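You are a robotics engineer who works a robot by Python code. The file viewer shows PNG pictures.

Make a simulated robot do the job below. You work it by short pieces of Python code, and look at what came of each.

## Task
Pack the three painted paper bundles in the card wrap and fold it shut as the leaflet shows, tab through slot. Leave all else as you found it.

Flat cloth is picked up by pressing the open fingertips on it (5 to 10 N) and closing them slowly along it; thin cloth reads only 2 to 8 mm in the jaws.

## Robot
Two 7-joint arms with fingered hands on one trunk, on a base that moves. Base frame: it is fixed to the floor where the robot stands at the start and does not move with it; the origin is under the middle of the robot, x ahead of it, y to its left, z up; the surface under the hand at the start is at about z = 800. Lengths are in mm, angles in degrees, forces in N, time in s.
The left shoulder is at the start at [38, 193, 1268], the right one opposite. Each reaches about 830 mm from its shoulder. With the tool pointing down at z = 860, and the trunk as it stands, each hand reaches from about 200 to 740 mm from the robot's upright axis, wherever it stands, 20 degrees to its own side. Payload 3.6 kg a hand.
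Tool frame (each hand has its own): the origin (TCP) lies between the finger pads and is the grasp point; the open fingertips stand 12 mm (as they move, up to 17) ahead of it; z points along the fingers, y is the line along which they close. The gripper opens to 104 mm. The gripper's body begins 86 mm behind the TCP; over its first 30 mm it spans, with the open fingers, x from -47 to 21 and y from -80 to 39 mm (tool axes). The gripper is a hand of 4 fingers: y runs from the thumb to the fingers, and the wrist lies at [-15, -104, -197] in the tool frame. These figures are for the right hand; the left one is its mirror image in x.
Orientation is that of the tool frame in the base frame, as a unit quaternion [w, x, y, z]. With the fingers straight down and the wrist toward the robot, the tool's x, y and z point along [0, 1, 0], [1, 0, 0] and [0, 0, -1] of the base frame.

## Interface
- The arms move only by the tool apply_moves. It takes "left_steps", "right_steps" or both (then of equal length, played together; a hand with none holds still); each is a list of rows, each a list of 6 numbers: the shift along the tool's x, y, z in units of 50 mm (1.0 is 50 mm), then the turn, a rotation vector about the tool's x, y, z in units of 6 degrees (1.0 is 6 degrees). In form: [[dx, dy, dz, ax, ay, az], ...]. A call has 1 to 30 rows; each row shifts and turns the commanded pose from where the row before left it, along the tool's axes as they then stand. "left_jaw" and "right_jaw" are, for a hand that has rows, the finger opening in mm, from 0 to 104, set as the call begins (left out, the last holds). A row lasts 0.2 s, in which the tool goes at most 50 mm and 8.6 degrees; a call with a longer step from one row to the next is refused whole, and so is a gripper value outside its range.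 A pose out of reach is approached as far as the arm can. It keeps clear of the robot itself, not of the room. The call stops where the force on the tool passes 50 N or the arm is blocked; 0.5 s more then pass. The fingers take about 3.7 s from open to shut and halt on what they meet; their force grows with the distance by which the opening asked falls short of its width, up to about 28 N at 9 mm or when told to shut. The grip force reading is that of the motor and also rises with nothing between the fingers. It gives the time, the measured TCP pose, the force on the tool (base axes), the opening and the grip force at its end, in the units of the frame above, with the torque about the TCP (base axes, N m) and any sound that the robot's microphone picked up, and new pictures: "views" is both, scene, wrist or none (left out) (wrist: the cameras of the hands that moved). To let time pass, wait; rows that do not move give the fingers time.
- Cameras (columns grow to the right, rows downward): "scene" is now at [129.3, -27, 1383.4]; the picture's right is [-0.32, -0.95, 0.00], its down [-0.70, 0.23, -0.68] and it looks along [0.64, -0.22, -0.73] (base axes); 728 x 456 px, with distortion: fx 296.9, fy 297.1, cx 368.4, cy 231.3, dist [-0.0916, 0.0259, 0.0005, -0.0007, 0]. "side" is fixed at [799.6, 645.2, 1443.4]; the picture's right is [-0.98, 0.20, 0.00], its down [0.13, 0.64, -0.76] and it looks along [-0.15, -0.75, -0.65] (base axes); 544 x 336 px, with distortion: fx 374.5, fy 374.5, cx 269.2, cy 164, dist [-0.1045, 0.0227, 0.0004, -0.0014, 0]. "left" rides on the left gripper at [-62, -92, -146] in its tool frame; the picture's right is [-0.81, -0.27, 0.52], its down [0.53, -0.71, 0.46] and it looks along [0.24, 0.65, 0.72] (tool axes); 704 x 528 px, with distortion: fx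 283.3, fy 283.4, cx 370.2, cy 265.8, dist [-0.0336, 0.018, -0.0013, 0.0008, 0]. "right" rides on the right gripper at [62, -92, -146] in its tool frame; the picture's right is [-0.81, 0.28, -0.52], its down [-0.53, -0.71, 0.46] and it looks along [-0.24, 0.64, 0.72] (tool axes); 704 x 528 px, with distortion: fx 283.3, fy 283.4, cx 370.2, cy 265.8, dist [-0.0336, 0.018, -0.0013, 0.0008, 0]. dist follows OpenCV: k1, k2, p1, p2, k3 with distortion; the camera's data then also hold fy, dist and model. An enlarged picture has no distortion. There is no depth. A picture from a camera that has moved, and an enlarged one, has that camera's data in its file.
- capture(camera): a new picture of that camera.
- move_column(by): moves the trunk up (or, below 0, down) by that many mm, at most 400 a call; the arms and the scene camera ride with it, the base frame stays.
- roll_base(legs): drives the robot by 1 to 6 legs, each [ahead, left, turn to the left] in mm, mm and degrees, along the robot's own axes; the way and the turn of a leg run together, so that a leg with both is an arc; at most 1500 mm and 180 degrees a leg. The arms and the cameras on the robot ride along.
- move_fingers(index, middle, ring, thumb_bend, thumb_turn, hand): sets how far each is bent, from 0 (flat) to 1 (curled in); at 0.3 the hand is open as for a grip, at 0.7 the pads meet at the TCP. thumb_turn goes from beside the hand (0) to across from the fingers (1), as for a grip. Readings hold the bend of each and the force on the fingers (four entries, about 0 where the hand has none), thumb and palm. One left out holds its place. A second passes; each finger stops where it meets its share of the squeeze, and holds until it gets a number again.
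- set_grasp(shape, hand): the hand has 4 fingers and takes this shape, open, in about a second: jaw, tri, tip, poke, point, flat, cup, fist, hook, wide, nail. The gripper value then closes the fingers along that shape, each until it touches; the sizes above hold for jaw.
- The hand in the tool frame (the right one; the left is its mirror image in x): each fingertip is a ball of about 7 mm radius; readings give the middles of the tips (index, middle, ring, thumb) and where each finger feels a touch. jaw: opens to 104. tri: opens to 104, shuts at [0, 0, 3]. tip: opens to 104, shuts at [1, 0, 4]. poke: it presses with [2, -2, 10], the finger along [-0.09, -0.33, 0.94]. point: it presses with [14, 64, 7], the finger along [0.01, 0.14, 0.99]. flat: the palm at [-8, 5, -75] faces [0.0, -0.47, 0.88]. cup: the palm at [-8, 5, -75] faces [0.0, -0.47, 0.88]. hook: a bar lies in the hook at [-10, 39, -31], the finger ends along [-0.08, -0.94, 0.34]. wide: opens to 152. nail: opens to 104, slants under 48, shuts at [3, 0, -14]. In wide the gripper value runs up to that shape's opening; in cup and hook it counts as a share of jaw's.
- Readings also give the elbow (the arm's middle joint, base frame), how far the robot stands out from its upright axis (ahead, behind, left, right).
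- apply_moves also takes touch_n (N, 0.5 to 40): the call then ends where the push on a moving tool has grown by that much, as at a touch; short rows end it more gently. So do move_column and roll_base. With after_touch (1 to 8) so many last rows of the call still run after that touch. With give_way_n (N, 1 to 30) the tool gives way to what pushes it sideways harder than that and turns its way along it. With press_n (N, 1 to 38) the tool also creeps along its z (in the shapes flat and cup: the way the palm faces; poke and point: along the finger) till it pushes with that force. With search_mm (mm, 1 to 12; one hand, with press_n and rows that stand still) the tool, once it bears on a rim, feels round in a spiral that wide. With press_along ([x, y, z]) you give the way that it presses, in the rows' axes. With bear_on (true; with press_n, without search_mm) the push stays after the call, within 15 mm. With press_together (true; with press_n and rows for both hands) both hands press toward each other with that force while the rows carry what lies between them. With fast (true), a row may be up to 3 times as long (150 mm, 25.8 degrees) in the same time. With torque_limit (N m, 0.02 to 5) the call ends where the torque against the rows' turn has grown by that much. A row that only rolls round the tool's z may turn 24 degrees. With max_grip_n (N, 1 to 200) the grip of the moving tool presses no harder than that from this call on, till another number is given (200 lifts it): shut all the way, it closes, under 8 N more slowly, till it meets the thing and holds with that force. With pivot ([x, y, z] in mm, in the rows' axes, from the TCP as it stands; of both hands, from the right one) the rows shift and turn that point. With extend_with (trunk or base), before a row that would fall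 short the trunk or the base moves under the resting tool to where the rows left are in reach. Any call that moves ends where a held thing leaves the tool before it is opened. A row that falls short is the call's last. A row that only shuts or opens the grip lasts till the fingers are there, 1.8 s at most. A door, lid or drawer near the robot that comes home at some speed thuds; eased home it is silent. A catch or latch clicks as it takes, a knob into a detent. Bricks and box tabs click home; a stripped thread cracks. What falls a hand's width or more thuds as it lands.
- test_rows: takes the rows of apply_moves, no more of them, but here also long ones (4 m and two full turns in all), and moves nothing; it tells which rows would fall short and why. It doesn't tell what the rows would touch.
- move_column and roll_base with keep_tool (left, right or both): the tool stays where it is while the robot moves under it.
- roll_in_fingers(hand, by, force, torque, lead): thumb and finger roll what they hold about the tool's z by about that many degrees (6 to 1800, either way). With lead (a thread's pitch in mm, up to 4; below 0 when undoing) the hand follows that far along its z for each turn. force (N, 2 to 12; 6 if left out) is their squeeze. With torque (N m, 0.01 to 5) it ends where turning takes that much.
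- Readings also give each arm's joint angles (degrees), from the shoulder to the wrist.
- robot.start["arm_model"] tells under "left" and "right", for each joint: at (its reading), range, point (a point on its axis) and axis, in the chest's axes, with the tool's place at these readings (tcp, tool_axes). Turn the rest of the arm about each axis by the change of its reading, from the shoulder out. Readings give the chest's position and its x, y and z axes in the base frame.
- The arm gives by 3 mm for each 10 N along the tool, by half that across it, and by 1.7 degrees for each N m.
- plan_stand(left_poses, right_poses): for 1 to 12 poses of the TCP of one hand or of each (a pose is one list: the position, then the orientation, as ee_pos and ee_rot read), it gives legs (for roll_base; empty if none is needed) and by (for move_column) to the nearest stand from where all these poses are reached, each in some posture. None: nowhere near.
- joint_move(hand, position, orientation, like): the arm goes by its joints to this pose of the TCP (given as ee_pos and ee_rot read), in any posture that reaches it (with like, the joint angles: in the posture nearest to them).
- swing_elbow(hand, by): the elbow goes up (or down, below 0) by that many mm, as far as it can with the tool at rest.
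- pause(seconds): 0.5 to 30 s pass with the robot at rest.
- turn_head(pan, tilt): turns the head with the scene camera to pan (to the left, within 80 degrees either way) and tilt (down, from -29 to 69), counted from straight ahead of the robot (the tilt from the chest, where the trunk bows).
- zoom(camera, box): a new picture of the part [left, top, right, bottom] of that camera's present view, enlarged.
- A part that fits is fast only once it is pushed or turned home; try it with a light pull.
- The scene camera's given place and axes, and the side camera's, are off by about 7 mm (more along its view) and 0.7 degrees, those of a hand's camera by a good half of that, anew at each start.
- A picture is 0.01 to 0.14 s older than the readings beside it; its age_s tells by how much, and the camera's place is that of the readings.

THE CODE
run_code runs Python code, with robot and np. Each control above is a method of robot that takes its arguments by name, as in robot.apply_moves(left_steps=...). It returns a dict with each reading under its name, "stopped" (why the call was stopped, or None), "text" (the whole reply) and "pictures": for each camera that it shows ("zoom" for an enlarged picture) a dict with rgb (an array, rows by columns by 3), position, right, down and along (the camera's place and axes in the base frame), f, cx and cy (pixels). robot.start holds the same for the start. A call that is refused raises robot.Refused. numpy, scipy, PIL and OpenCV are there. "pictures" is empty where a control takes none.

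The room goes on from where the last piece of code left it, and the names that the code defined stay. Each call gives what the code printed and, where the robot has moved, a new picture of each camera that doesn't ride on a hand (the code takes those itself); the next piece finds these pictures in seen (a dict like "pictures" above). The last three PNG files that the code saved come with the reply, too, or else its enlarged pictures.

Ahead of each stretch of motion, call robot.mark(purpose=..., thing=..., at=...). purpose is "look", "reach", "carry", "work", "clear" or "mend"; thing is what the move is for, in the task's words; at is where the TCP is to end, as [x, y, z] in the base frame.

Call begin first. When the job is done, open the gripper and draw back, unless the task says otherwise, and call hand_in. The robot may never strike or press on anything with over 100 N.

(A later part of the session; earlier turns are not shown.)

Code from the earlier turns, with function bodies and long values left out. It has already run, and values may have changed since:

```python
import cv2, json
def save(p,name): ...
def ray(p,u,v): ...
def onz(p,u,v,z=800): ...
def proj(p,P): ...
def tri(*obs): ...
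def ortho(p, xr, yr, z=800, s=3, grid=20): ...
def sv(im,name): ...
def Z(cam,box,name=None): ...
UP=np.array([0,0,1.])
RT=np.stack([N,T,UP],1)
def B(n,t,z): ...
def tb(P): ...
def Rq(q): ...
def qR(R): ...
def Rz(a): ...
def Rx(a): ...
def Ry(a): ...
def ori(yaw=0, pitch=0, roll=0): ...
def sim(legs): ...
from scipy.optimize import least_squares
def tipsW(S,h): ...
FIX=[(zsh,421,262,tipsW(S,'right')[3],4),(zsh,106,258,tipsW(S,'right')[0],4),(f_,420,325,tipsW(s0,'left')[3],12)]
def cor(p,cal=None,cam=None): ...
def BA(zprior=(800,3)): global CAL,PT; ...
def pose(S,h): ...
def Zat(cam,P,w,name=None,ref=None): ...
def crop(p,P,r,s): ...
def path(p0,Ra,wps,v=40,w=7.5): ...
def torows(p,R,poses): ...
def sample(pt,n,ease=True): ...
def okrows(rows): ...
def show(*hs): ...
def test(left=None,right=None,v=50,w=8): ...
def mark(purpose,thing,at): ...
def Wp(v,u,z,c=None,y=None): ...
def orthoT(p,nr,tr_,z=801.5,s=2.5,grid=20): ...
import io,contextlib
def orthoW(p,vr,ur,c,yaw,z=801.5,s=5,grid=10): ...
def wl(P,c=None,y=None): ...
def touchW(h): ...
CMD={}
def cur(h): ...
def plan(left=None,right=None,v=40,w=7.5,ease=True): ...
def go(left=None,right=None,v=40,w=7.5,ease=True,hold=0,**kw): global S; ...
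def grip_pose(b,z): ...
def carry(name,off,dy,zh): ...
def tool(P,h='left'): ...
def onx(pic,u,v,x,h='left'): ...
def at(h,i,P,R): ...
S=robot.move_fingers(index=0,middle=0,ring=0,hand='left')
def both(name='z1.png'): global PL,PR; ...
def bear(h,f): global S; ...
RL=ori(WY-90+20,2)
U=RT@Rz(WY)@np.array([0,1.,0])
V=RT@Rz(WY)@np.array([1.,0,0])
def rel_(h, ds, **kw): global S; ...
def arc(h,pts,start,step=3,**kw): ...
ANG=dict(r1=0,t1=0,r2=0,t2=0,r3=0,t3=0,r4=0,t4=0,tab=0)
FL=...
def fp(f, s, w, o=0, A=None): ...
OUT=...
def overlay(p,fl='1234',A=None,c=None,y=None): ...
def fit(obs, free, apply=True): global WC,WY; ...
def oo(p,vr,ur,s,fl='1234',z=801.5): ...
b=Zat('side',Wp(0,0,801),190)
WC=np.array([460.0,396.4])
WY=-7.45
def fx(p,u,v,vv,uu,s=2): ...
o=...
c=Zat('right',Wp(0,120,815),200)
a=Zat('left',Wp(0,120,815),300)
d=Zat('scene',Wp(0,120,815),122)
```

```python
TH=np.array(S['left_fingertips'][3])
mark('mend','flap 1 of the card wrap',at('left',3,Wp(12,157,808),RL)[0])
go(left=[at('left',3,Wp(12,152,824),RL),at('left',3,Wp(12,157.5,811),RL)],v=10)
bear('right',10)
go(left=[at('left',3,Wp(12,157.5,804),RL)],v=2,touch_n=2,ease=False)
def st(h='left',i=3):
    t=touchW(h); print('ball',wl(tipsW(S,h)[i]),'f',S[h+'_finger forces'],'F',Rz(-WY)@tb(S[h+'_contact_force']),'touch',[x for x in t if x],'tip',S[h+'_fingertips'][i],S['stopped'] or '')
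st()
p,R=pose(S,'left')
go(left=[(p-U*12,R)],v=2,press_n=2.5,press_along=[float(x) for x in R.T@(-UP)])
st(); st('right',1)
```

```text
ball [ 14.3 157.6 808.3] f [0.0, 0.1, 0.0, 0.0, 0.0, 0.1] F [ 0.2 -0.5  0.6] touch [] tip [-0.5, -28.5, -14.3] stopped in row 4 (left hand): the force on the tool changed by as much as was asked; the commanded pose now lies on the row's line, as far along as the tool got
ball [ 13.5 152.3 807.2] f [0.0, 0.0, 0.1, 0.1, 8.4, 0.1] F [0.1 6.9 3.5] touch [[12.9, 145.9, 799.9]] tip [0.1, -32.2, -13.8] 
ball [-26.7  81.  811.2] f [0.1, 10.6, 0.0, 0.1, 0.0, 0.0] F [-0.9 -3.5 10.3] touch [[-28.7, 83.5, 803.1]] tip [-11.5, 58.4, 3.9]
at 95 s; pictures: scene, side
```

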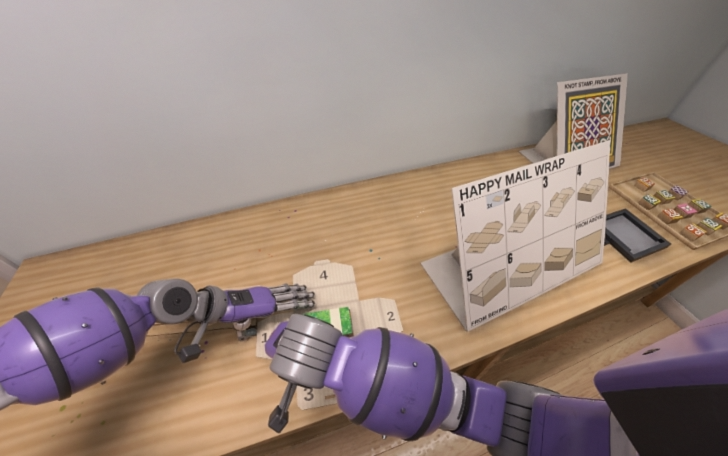

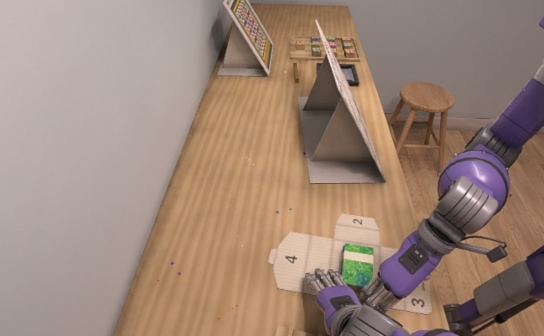

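```python
def edge_lift(h,d,L,angs,Ft,a0=0,i=3,fi=4):
    # d: outward direction (world)
    a=a0
    for b in angs:
        f=S[h+'_finger forces'][fi]
        dr=0 if a==0 else float(np.clip((f-Ft)*0.7,-2.5,1.5))
        ph=np.radians(np.linspace(a,b,3))
        P=[(L+dr*k/2)*(d*np.cos(x)+UP*np.sin(x))-Ft*(1.2*np.cos(x)*d+0.7*np.sin(x)*UP) for k,x in enumerate(ph)]
        rel_(h,list(np.diff(P,axis=0)))
        print(b,round(dr,1),end=' '); st(h,i); a=b
        if S[h+'_finger forces'][fi]<0.4 or S['stopped']: break
mark('work','flap 1 of the card wrap',Wp(12,130,836)-RL@TH)
edge_lift('left',U,34.5,[12,24,36],5.5)
c=Zat('right',Wp(0,130,815),160); a=Zat('left',Wp(0,120,815),300)
sv(np.hstack([overlay(c),overlay(a)]),'z1.png')
```

```text
12 0 ball [ 13.3 152.1 811.6] f [0.1, 0.0, 0.0, 0.0, 5.7, 0.0] F [ 1.6  5.8 -0.1] touch [[9.8, 145.8, 805.5]] tip [0.4, -32.7, -13.6] 
24 0.1 ball [ 15.3 149.9 818.1] f [0.0, 0.0, 0.0, 0.0, 4.5, 0.0] F [2.8 4.5 0.1] touch [[12.3, 143.8, 812.1]] tip [0.4, -32.7, -13.6] 
36 -0.7 ball [ 14.7 145.2 824.3] f [0.0, 0.1, 0.1, 0.0, 5.3, 0.0] F [1.7 4.2 1.4] touch [[11.2, 138.7, 818.2]] tip [0.4, -32.7, -13.6]
at 98 s; pictures: scene, side, z1.png
```

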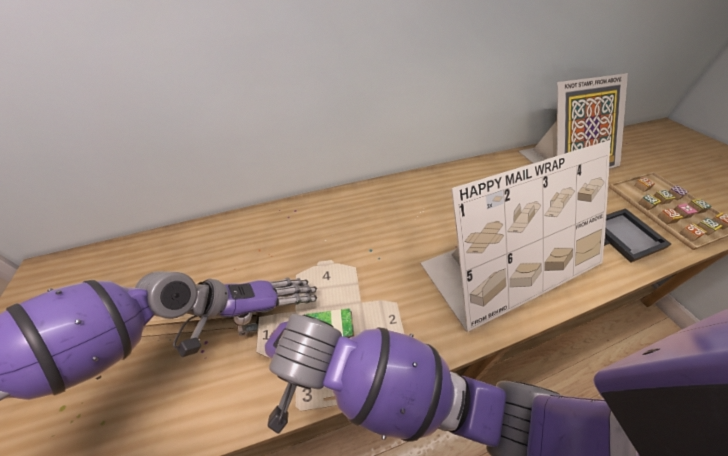

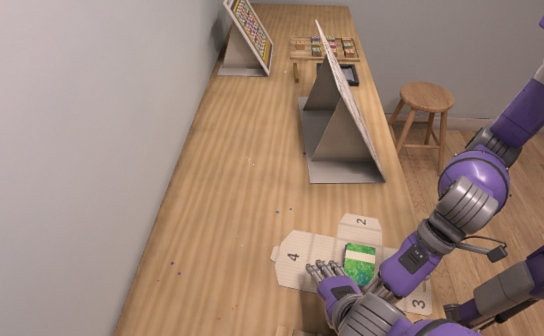

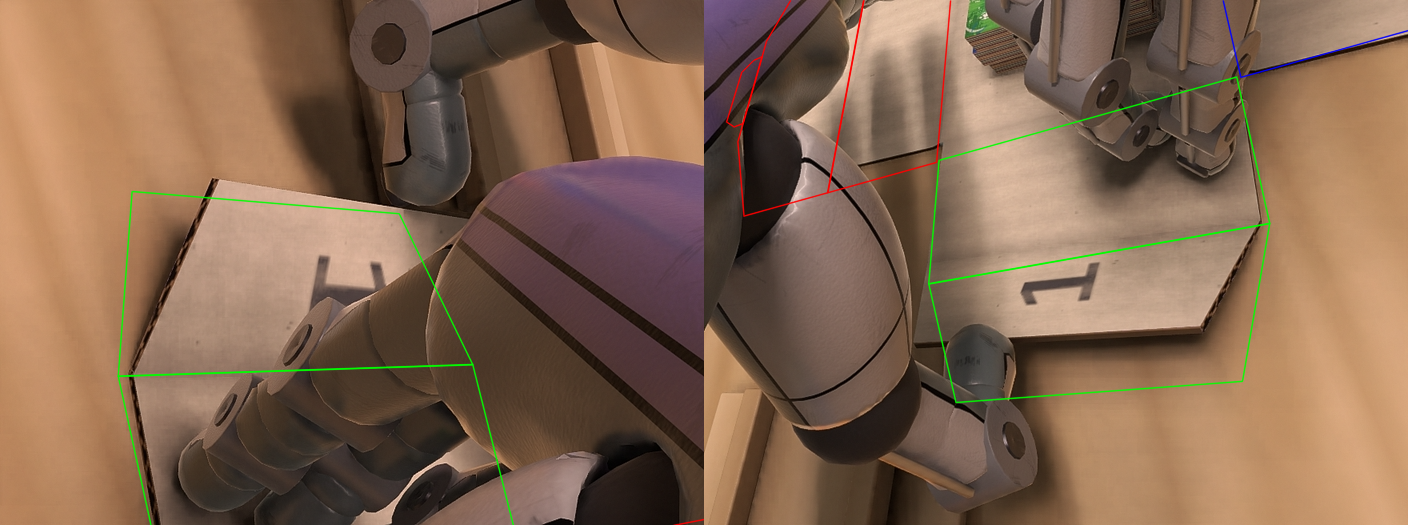

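```python
edge_lift('left',U,34.5,[50,64,76],5.0,a0=36)
c=Zat('right',Wp(0,120,815),200); a=Zat('left',Wp(0,120,815),300); b=Zat('side',Wp(0,0,801),190)
sv(np.hstack([c['rgb'],a['rgb']]),'z1.png'); save(b,'z2.png')
```

```text
50 0.2 ball [ 15.1 139.  831.9] f [0.0, 0.1, 0.0, 0.1, 5.5, 0.0] F [1.3 4.3 2.8] touch [[10.8, 132.8, 824.1]] tip [0.7, -30.7, -14.9] 
64 0.3 ball [ 15.5 133.5 836.4] f [0.0, 0.0, 0.1, 0.1, 7.2, 0.0] F [1.6 4.1 5.2] touch [[12.1, 128.5, 829.6]] tip [0.7, -30.7, -14.9] 
76 1.5 ball [ 14.4 127.6 840.6] f [0.0, 0.0, 0.0, 0.0, 3.8, 0.0] F [1.1 1.6 2.5] touch [[12.5, 121.5, 832.2]] tip [1.1, -29.9, -15.4]
at 100 s; pictures: scene, side, z1.png, z2.png
```

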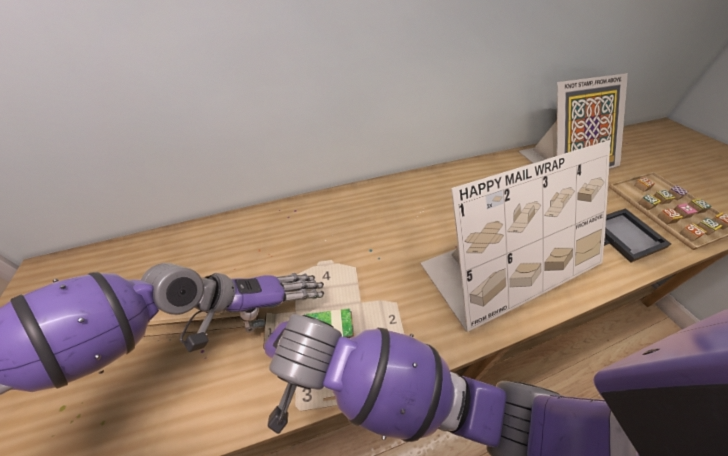

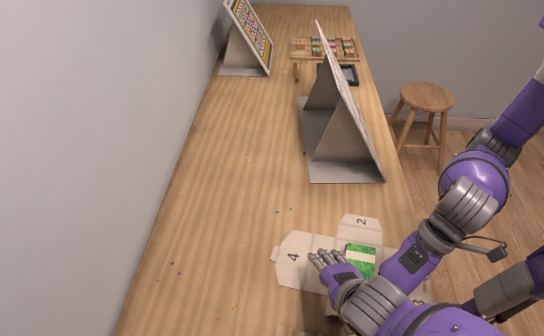

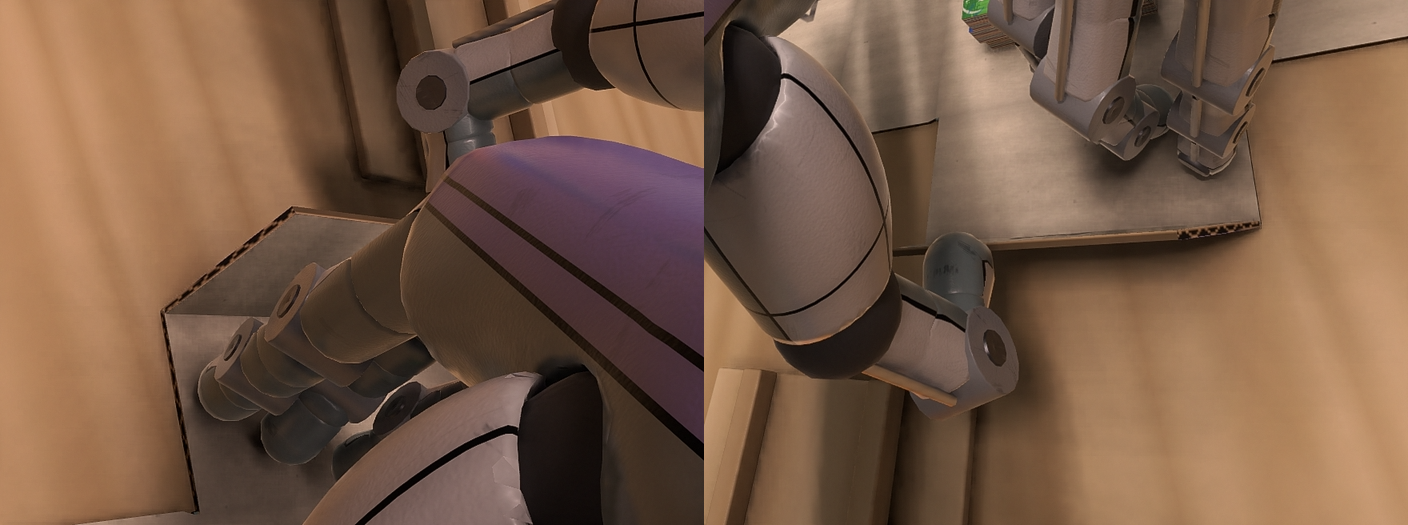

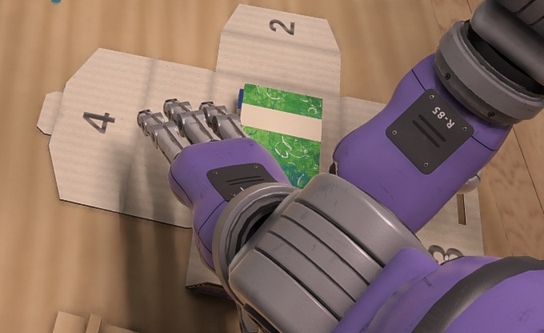

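```python
ANG['t1']=70
fit([(c,294,211,'1',78,-36.5,.75),(a,1178-704,232,'1',78,-36.5,.75),(c,166,314,'1',43.5,-48.7,.75),(c,198,512,'1',0,-48.7,.75),(a,938-704,119,'1',0,48.7,.75),(b,99,48,'4',94.7,-71,.75),(b,59,199,'4',94.7,71,.75),(b,239,4,'2',78,36.5,.75),(b,327,19,'2',78,-36.5,.75)],['t1','pose'])
def axes():
    global U,V
    U=RT@Rz(WY)@np.array([0,1.,0]); V=RT@Rz(WY)@np.array([1.,0,0])
axes()
edge_lift('left',U,34.5,[92,108,122],3.5,a0=76)
st('right',1)
c=Zat('right',Wp(0,110,815),200); a=Zat('left',Wp(0,110,815),300)
sv(np.hstack([c['rgb'],a['rgb']]),'z1.png')
```

```text
{'t1': 71.2} [455.2 394.1] -10.37 res mm [0.7 0.6 0.6 0.4 1.1 0.1 1.4 0.5 0.8]
92 0.2 ball [ 12.3 120.4 841.9] f [0.1, 0.0, 0.0, 0.1, 4.9, 0.0] F [-0.2  0.9  4. ] touch [[14.9, 115.3, 834.5]] tip [-0.3, -29.1, -15.0] 
108 1.0 ball [ 12.1 111.8 841.8] f [0.0, 0.0, 0.1, 0.0, 2.6, 0.1] F [-0.4  0.1  1.7] touch [[14.4, 105.8, 834.4]] tip [-1.2, -28.8, -15.0] 
122 -0.6 ball [ 11.8 107.8 840.4] f [0.1, 0.0, 0.0, 0.0, 10.6, 0.0] F [-1.5  2.4 10.7] touch [[13.1, 102.8, 832.5]] tip [-0.4, -29.7, -15.2] 
ball [-26.6  83.1 809.2] f [0.1, 16.6, 0.0, 0.0, 0.0, 0.0] F [-0.8 -3.5 10.9] touch [[-26.3, 86.3, 801.6]] tip [-10.6, 58.7, 5.4]
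at 103 s; pictures: scene, side, z1.png
```

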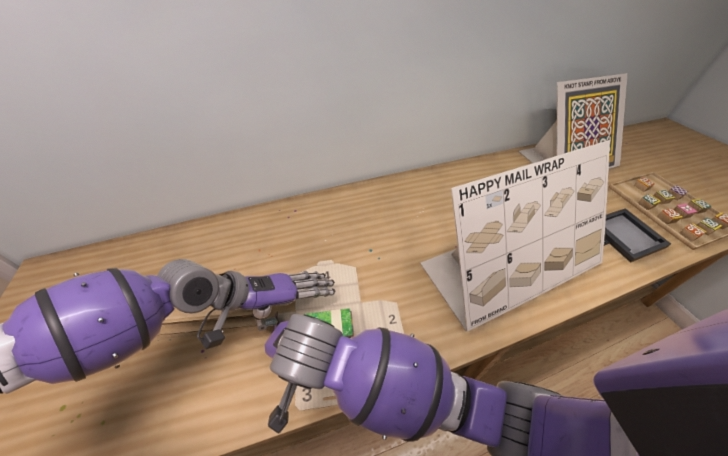

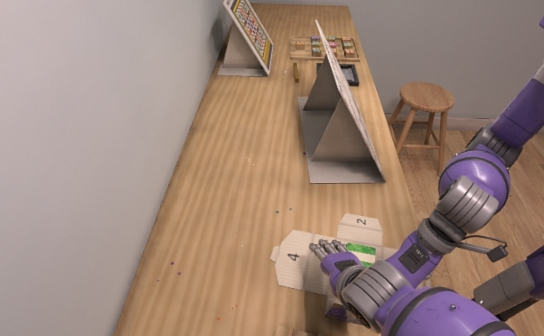

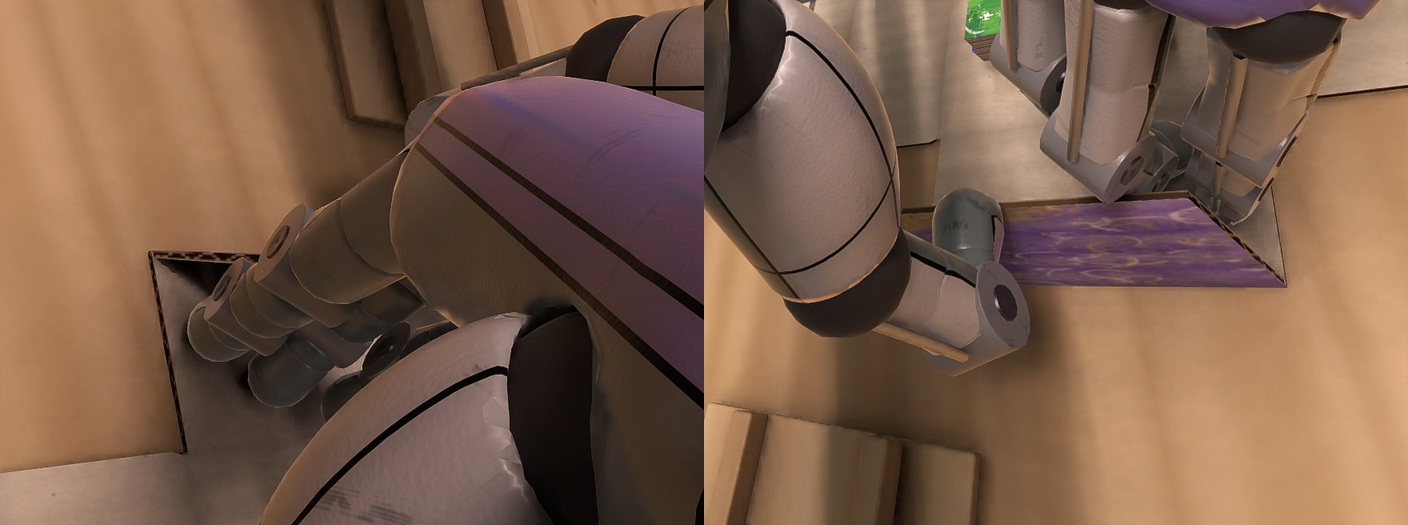

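```python
ANG['t1']=110
fit([(a,1190-704,197,'1',78,-36.5,-.75)],['t1'])
TH=np.array(S['left_fingertips'][3]); RL=pose(S,'left')[1]
w_=[at('left',3,Wp(12,110,846),RL),at('left',3,Wp(8,128,846),RL),at('left',3,Wp(2,143,834),RL)]
mark('reach','flap 1 of the card wrap',w_[-1][0])
go(left=w_,v=8)
st(); st('right',1)
c=Zat('right',Wp(0,120,815),200); a=Zat('left',Wp(0,115,815),300)
sv(np.hstack([c['rgb'],a['rgb']]),'z1.png')
```

```text
{'t1': 111.9} [455.2 394.1] -10.37 res mm [1.5]
ball [  2.3 139.  830.8] f [0.0, 0.0, 0.0, 0.0, 0.3, 0.0] F [0.2 0.2 0.1] touch [] tip [-1.2, -27.9, -15.0] 
ball [-25.3  84.8 810.6] f [0.0, 10.0, 0.0, 0.1, 0.0, 0.0] F [ 0.3 -1.3 10.9] touch [[-26.9, 87.2, 801.3]] tip [-11.1, 59.2, 3.8]
at 105 s; pictures: scene, side, z1.png
```

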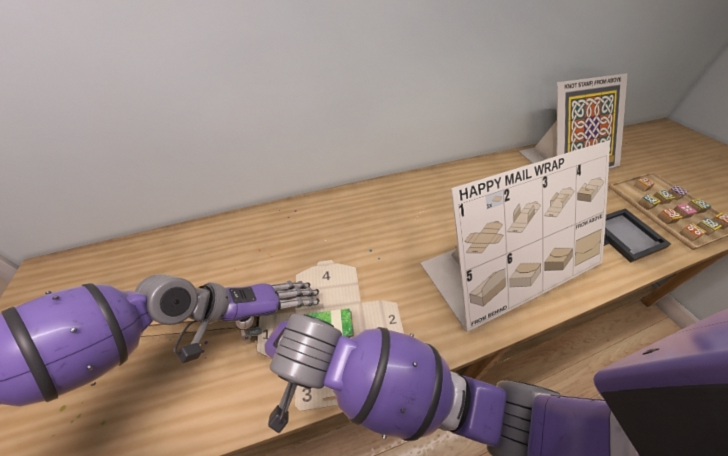

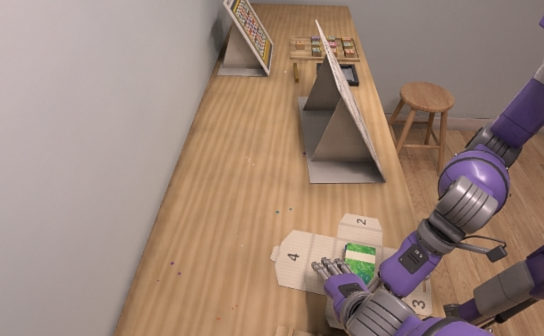

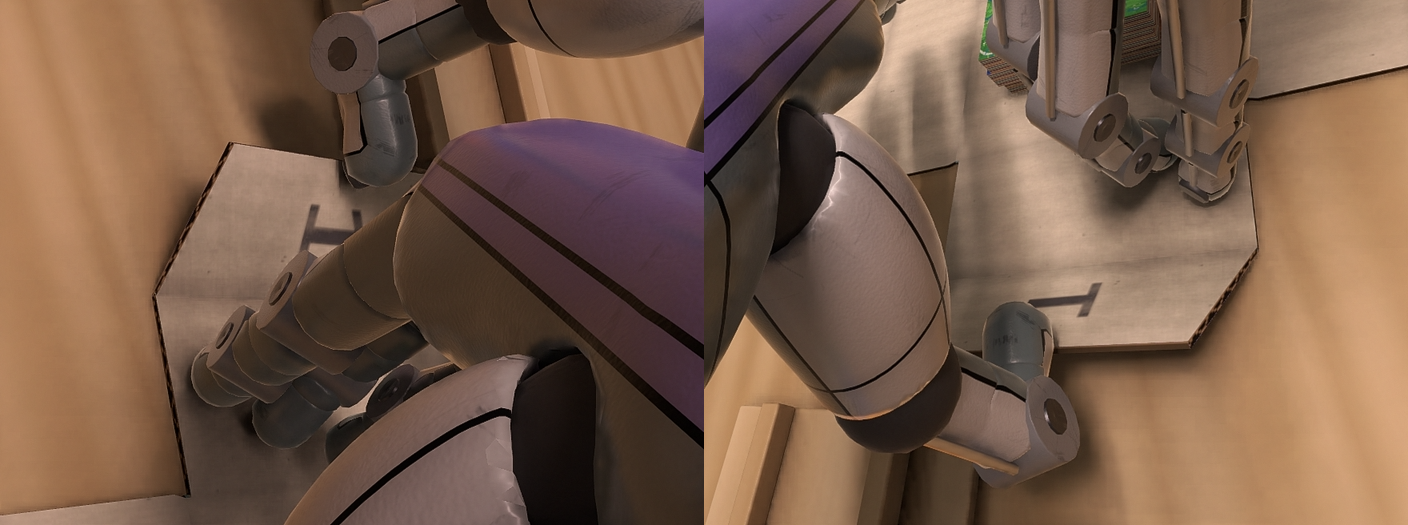

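```python
fit([(c,233,143,'1',78,-36.5,.75),(a,1189-704,344,'1',78,-36.5,.75)],['t1'])
w_=[at('left',3,Wp(2,150,836),RL),at('left',3,Wp(2,156,826),RL),at('left',3,Wp(2,152,812),RL)]
mark('reach','flap 1 of the card wrap',w_[-1][0])
go(left=w_,v=8)
st()
c=Zat('right',Wp(0,120,815),200); a=Zat('left',Wp(0,115,815),300)
sv(np.hstack([c['rgb'],a['rgb']]),'z1.png')
```

```text
{'t1': 37.4} [455.2 394.1] -10.37 res mm [1.5 0.7]
ball [  2.2 150.2 808.5] f [0.0, 0.0, 0.0, 0.1, 0.0, 0.1] F [-0.  -0.4  0.6] touch [] tip [-1.2, -27.9, -15.0]
at 106 s; pictures: scene, side, z1.png
```

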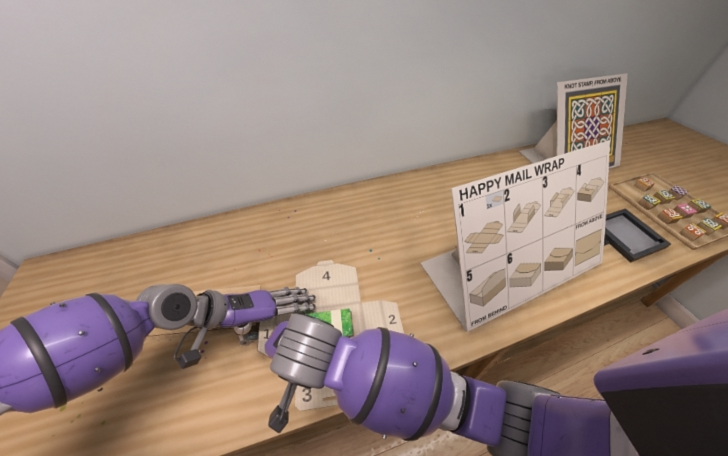

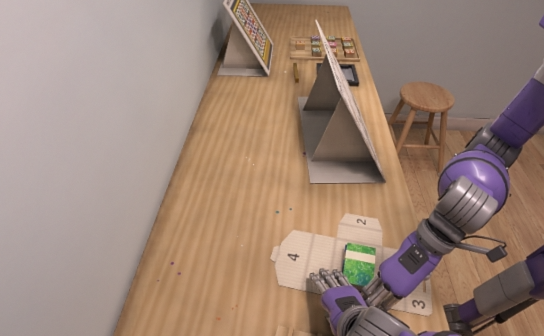

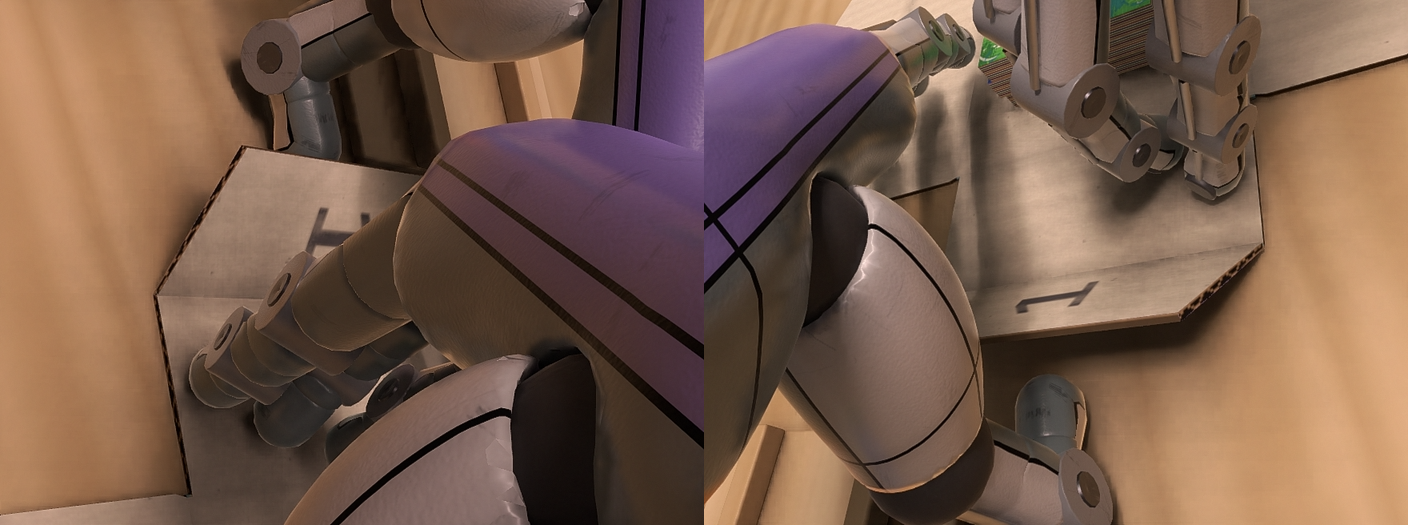

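```python
fit([(c,246,147,'1',78,-36.5,.75),(a,1180-704,315,'1',78,-36.5,.75)],['t1'])
CMD.clear()
RL=ori(WY-90+5,-12); RR=ori(WY+62,3)
NT=np.array([1.4,-27.8,-15.1])
p,R=pose(S,'right')
wr_=[(p+UP*45,R,20),(Wp(-75,-50,885),ori(WY+55,-4,-4)),(Wp(-12,-160,850)-RR@NT,RR)]
p,R=pose(S,'left')
wl_=[(p+U*5+UP*14,R,5),(p+U*5+UP*50,R,8),at('left',1,Wp(-3,15,846),RL)+(10,)]
test(left=wl_,right=wr_)
for P,R_ in [(w[0],w[1]) for w in wr_]: print('wrist',tb(P+R_@np.array([-15,-104,-197])))
```

```text
{'t1': 43.5} [455.2 394.1] -10.37 res mm [1.4 0.8]
every row is in reach
left fingertips at the last pose, as now bent (base frame): [[527.0, 293.0, 852.0], [545.0, 277.0, 845.0], [568.0, 276.0, 851.0], [580.0, 405.0, 868.0]]
right fingertips at the last pose, as now bent (base frame): [[527.0, 177.0, 831.0], [538.0, 164.0, 830.0], [548.0, 150.0, 834.0], [436.0, 102.0, 829.0]]
wrist [ 328.4  430.9 1080.2]
wrist [ 309.2  294.4 1089.3]
wrist [ 374.3  161.6 1027.7]
at 106 s; pictures: scene, side
```

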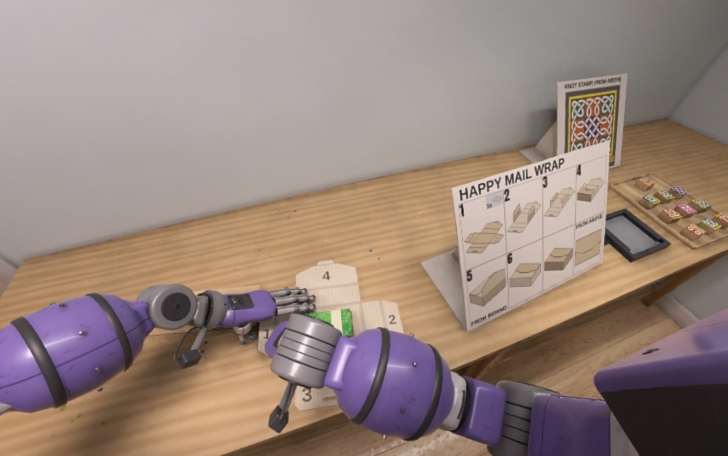

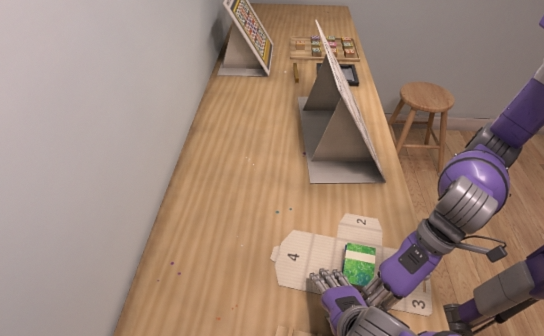

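```python
mark('reach','flap 2 of the card wrap',wr_[-1][0])
go(left=wl_,right=wr_,v=28)
show()
S=robot.set_grasp(shape='nail',hand='right')
RR=ori(WY+64,4)
go(left=[at('left',1,Wp(-3,15,835),RL)],right=[(Wp(-6,-160,838)-RR@NT,RR)],v=1.5,right_jaw=40)
show(); print(S['right_fingertips'],S['right_bend'])
both()
```

```text
t 109.3 stopped None []
left tcp [454.1 517.7 847.8] y [-0.09, -0.97, -0.2] z [0.02, 0.2, -0.98] F [ 0.3 -0.6  0.3] w 110.7 g 0.1 ff [0.0, 0.0, 0.0, 0.0, 0.0, 0.0]
  tips [[432.8, 420.3, 852.5], [455.1, 409.3, 845.4], [477.7, 414.4, 851.5], [455.2, 541.9, 868.2]] q [85.2, 41.5, -99.8, 99.4, 86.1, -49.1, -40.5] elb [ 333.6  802.6 1171.9]
right tcp [432.2 259.3 830.7] y [0.62, 0.79, 0.03] z [0.01, 0.03, -1.0] F [0.3 0.8 0.3] w 101.4 g 0.0 ff [0.1, 0.0, 0.0, 0.1, 0.0, 0.0]
  tips [[464.6, 309.4, 830.0], [477.4, 299.2, 828.5], [490.7, 289.3, 832.7], [394.8, 211.9, 826.5]] q [19.0, 46.2, -25.9, 112.5, 56.8, -54.2, -23.4] elb [ 124.9   22.1 1046.4]
t 112.4 stopped None []
left tcp [454.5 517.6 837.1] y [-0.09, -0.97, -0.2] z [0.02, 0.2, -0.98] F [-0.5 -0.5  0.3] w 110.7 g 0.0 ff [0.0, 0.0, 0.1, 0.0, 0.0, 0.0]
  tips [[433.3, 420.2, 841.8], [455.7, 409.2, 834.7], [478.3, 414.4, 840.7], [455.5, 541.8, 857.5]] q [84.0, 40.9, -99.9, 98.1, 85.9, -48.3, -41.3] elb [ 334.   802.4 1167.2]
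right tcp [438.6 258.6 826.5] y [0.6, 0.8, 0.06] z [0.04, 0.05, -1.0] F [0.2 0.4 1. ] w 40.2 g 0.0 ff [0.1, 0.0, 0.0, 0.0, 0.0, 0.1]
  tips [[453.2, 280.4, 842.7], [442.1, 247.2, 873.4], [452.2, 235.8, 880.9], [420.6, 236.0, 840.5]] q [19.2, 46.1, -26.2, 110.3, 59.6, -51.5, -28.0] elb [ 124.8   19.2 1044.6]
[[1.3, 27.2, -14.5], [-9.5, -4.0, -47.3], [-24.4, -6.7, -55.0], [1.0, -27.9, -15.8]] [0.65, 0.93, 0.95, 0.43, 1.0]
at 112 s; pictures: scene, side, z1.png
```

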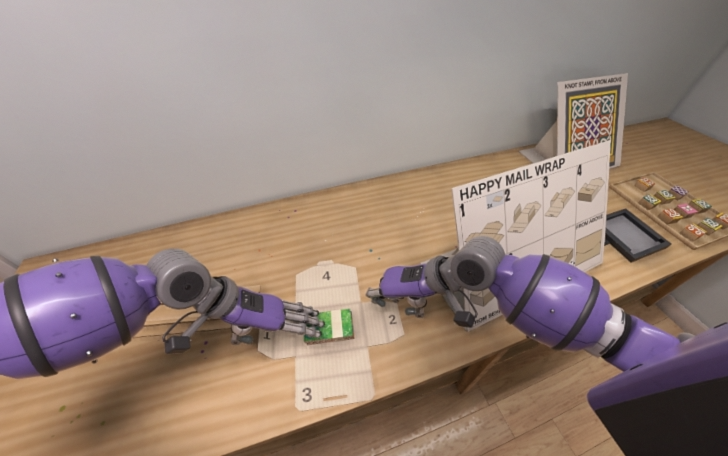

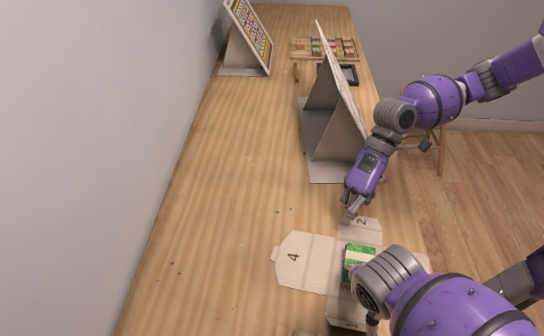

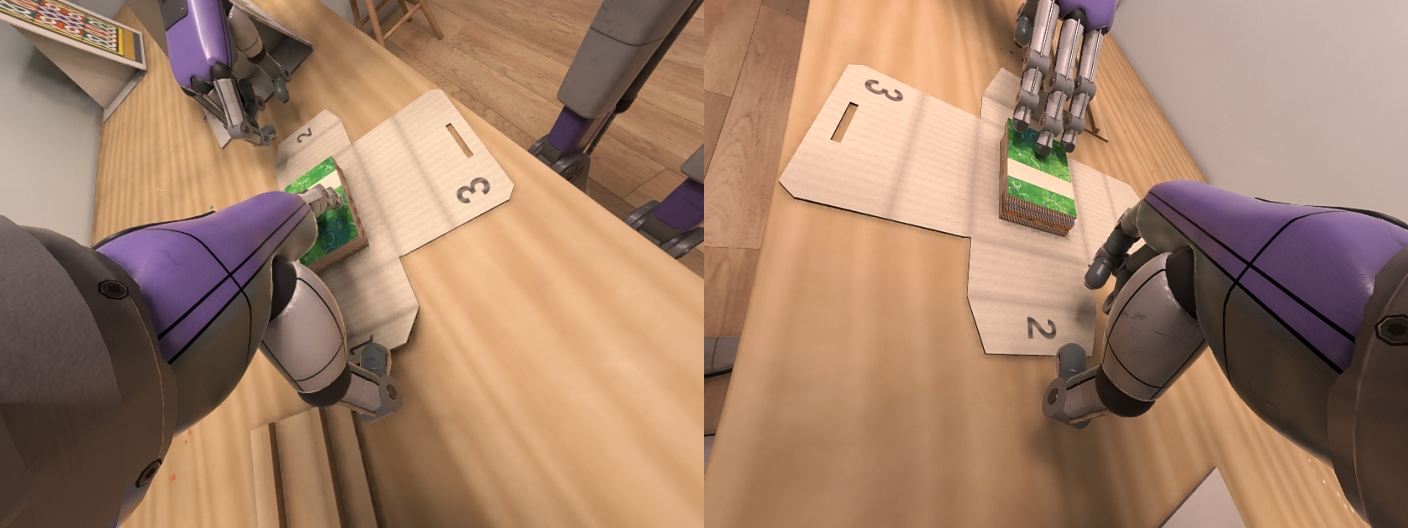

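```python
mark('work','card wrap',pose(S,'left')[0]-UP*5)
bear('left',11); st('left',1)
mark('reach','flap 2 of the card wrap',at('right',3,Wp(-6,-155,808),RR)[0])
go(right=[at('right',3,Wp(-6,-158,812),RR)],v=12)
go(right=[at('right',3,Wp(-6,-158,802),RR)],v=2,touch_n=2,ease=False)
st('right'); print(wl(tipsW(S,'right')[0]))
p,R=pose(S,'right'); du=-147.5-wl(tipsW(S,'right')[3])[1]; print(du)
go(right=[(p+U*du,R)],v=2,press_n=2.5,press_along=[float(x) for x in R.T@(-UP)])
st('right'); st('left',1)
c=Zat('right',Wp(0,-130,810),300); a=Zat('left',Wp(0,-130,815),160)
sv(np.hstack([overlay(c),overlay(a)]),'z1.png')
```

```text
ball [ -2.6  11.8 829.7] f [0.0, 7.0, 0.0, 0.0, 0.0, 0.0] F [0.4 1.1 6.7] touch [[-2.6, 11.5, 826.2]] tip [11.6, 106.9, -19.7] 
ball [  -6.6 -157.6  809. ] f [0.1, 0.1, 0.0, 0.1, 0.3, 0.0] F [ 0.4  0.3 -0.1] touch [] tip [1.9, -27.2, -14.9] stopped in row 4 (right hand): the force on the tool changed by as much as was asked; the commanded pose now lies on the row's line, as far along as the tool got
[  18.  -109.1  812.2]
10.065353737056967
ball [  -7.2 -154.2  806. ] f [0.0, 0.0, 0.0, 0.1, 9.0, 0.1] F [ 0.1 -9.1  2.4] touch [[-10.6, -147.7, 799.2]] tip [-0.2, -30.0, -13.5] 
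ball [ -2.7  10.4 830. ] f [0.0, 12.0, 0.0, 0.0, 0.0, 0.1] F [-0.7  2.6 11.9] touch [[-2.4, 9.3, 824.9]] tip [9.3, 107.8, -22.4]
at 118 s; pictures: scene, side, z1.png
```

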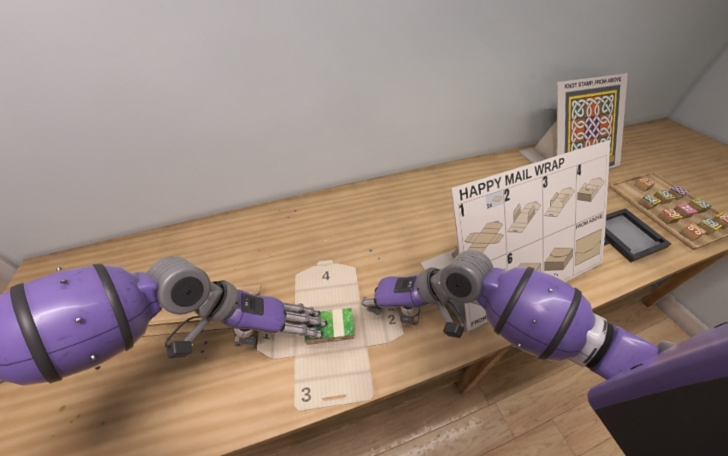

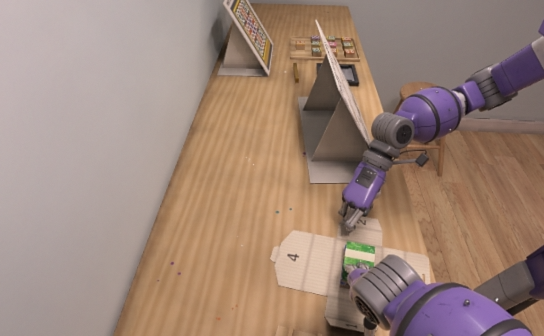

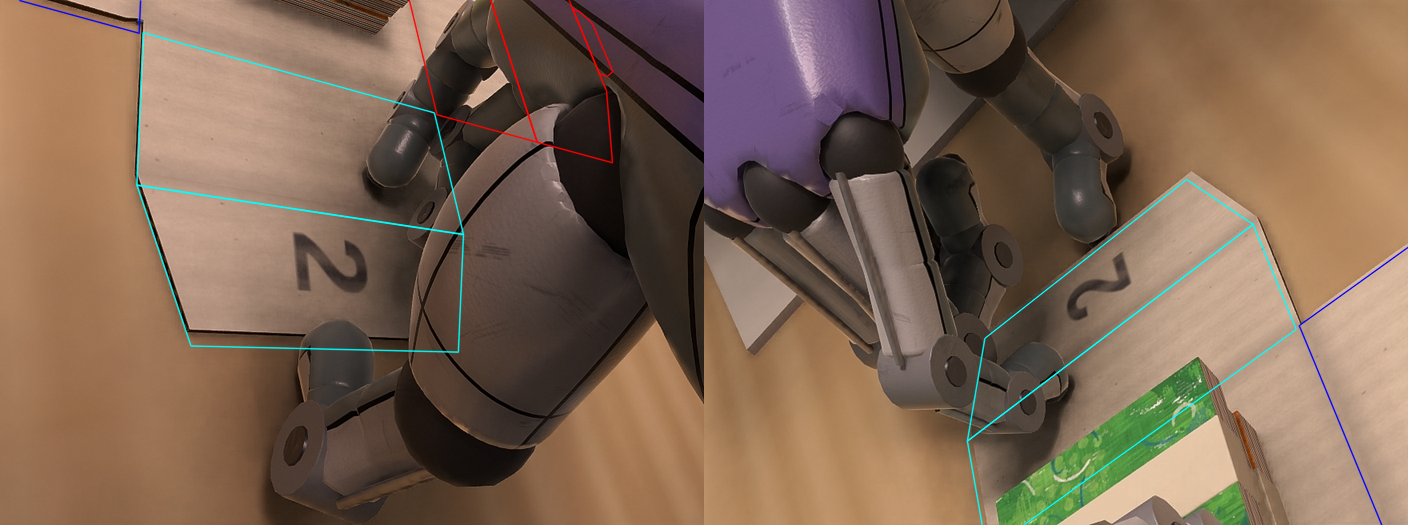

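```python
mark('work','flap 2 of the card wrap',at('right',3,Wp(-6,-108,841),RR)[0])
edge_lift('right',-U,34.5,[13,26,40],6)
c=Zat('right',Wp(0,-130,810),300); a=Zat('left',Wp(0,-130,815),160)
sv(np.hstack([overlay(c),overlay(a)]),'z1.png')
```

```text
13 0 ball [  -7.6 -150.6  813.2] f [0.0, 0.1, 0.1, 0.0, 9.3, 0.0] F [ 0.4 -9.1  1.1] touch [[-10.7, -143.7, 806.9]] tip [2.8, -27.7, -15.0] 
26 1.5 ball [  -9.4 -147.4  823.3] f [0.1, 0.1, 0.0, 0.0, 7.3, 0.0] F [-0.4 -7.1  1.6] touch [[-12.6, -139.3, 817.5]] tip [4.0, -27.3, -16.0] 
40 0.9 ball [  -8.7 -145.1  829.3] f [0.0, 0.0, 0.1, 0.0, 4.1, 0.0] F [ 1.  -4.1  0.3] touch [[-11.9, -137.2, 823.9]] tip [4.5, -27.5, -15.2]
at 121 s; pictures: scene, side, z1.png
```

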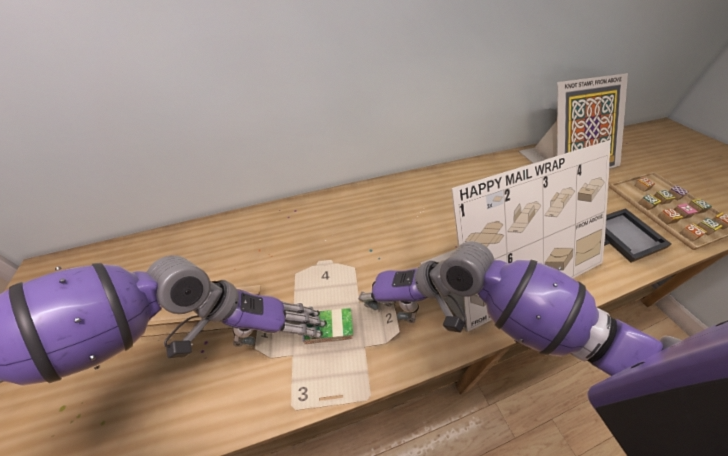

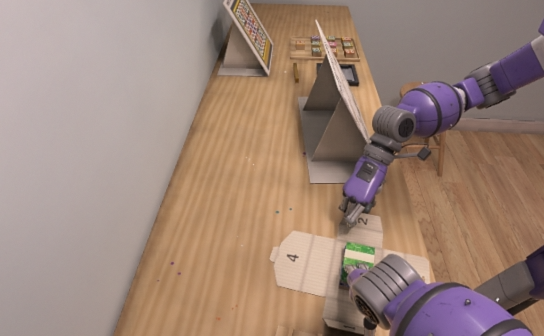

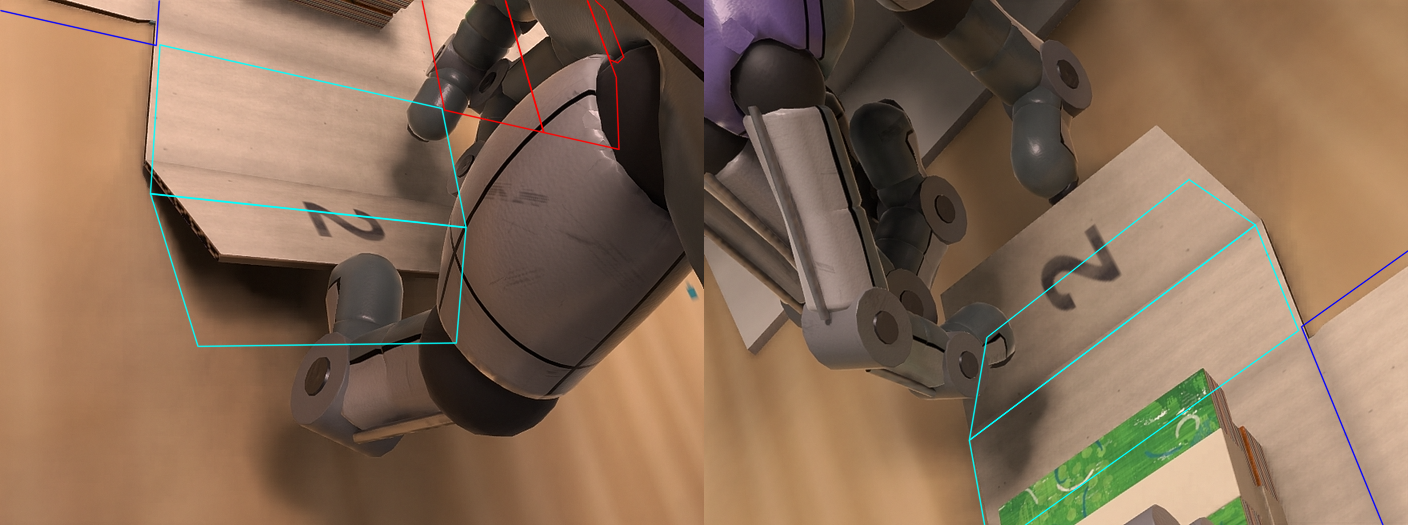

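```python
ANG['t2']=35
fit([(c,220,255,'2',78,-36.5,.75),(a,1157-704,125,'2',78,-36.5,.75),(c,148,161,'2',43.5,-48.7,.75),(a,1260-704,217,'2',43.5,-48.7,.75),(c,155,22,'2',0,-48.7,.75),(a,1308-704,337,'2',0,-48.7,.75),(a,941-704,296,'2',78,36.5,.75)],['r2','t2','pose']); axes()
edge_lift('right',-U,34.5,[50,64,78],6,a0=37)
c=Zat('right',Wp(0,-120,810),300); a=Zat('left',Wp(0,-120,815),160)
sv(np.hstack([overlay(c),overlay(a)]),'z1.png')
```

```text
{'r2': 4.7, 't2': 27.8} [455.7 399.2] -11.61 res mm [0.7 0.4 0.8 0.6 0.2 0.7 0.6]
50 -1.3 ball [  -3.3 -143.1  832.2] f [0.0, 0.0, 0.0, 0.0, 0.1, 0.0] F [ 0.2 -0.1  0.5] touch [] tip [2.1, -27.6, -14.8]
at 122 s; pictures: scene, side, z1.png
```

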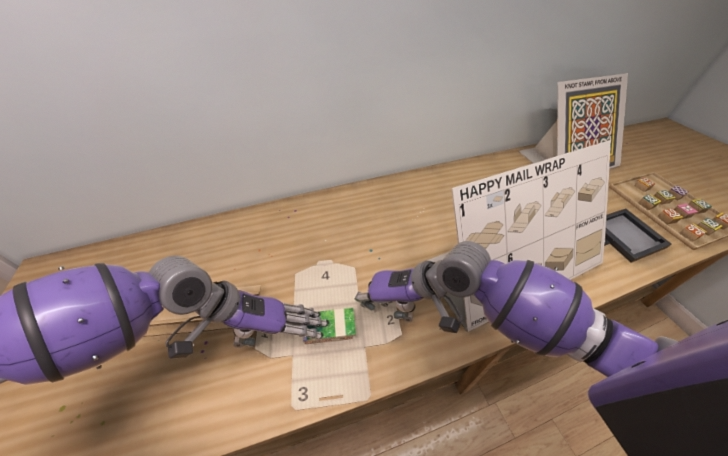

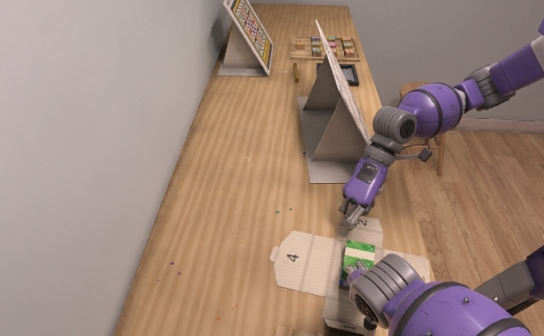

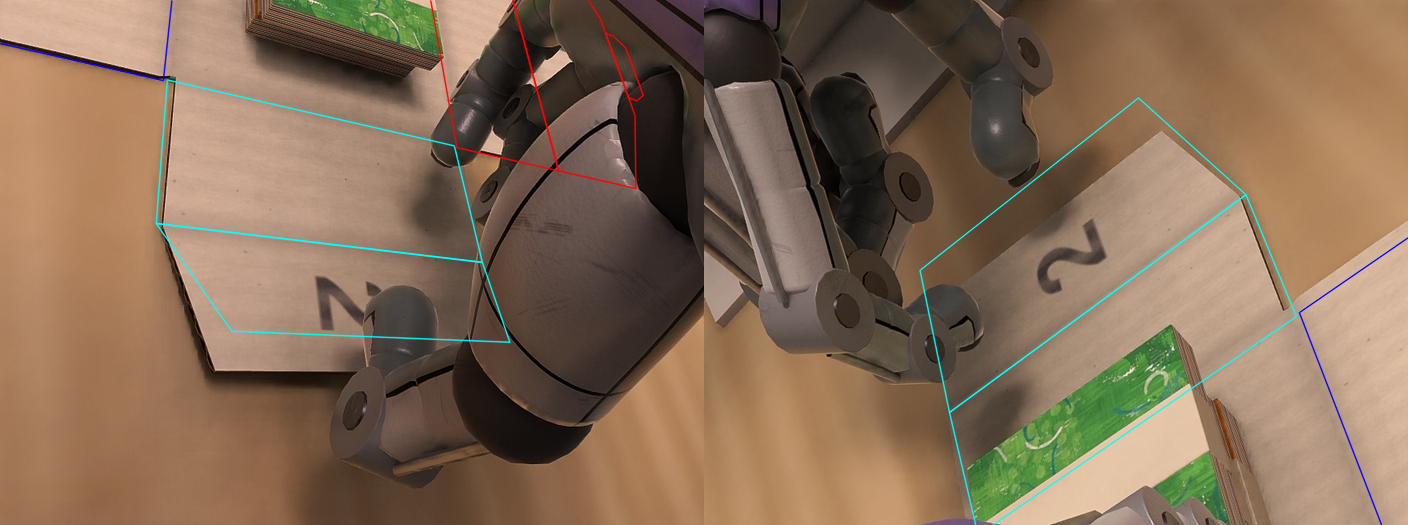

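```python
b=Zat('side',Wp(0,0,801),190); d=Zat('scene',Wp(0,0,801),250)
fit([(c,215,371,'2',78,-36.5,.75),(a,1161-704,131,'2',78,-36.5,.75),(c,164,223,'2',43.5,-48.7,.75),(a,1240-704,196,'2',43.5,-48.7,.75),(c,176,78,'2',0,-48.7,.75),(a,1284-704,309,'2',0,-48.7,.75)],['r2','t2','pose'],False)
print(wl(tri((c,215,371),(a,1161-704,131))[0]),wl(tri((c,164,223),(a,1240-704,196))[0]),wl(tri((c,176,78),(a,1284-704,309))[0]))
sv(np.hstack([oo(x,(-160,185),(-160,160),2.2) for x in (b,d)]),'z1.png'); st('left',1)
```

```text
{'r2': 4.3, 't2': 4.7} [457.6 398.3] -11.87 res mm [0.5 0.2 0.4 0.2 0.8 2.1]
[ -35.3 -147.7  810.2] [ -47.2 -113.8  804.8] [-47.2 -71.3 803.5]
ball [ -0.8   3.4 830.7] f [0.0, 5.0, 0.3, 0.0, 0.1, 0.0] F [0.5 2.1 4.4] touch [[0.1, 3.6, 826.1]] tip [10.8, 111.2, -25.3]
at 122 s; pictures: z1.png
```

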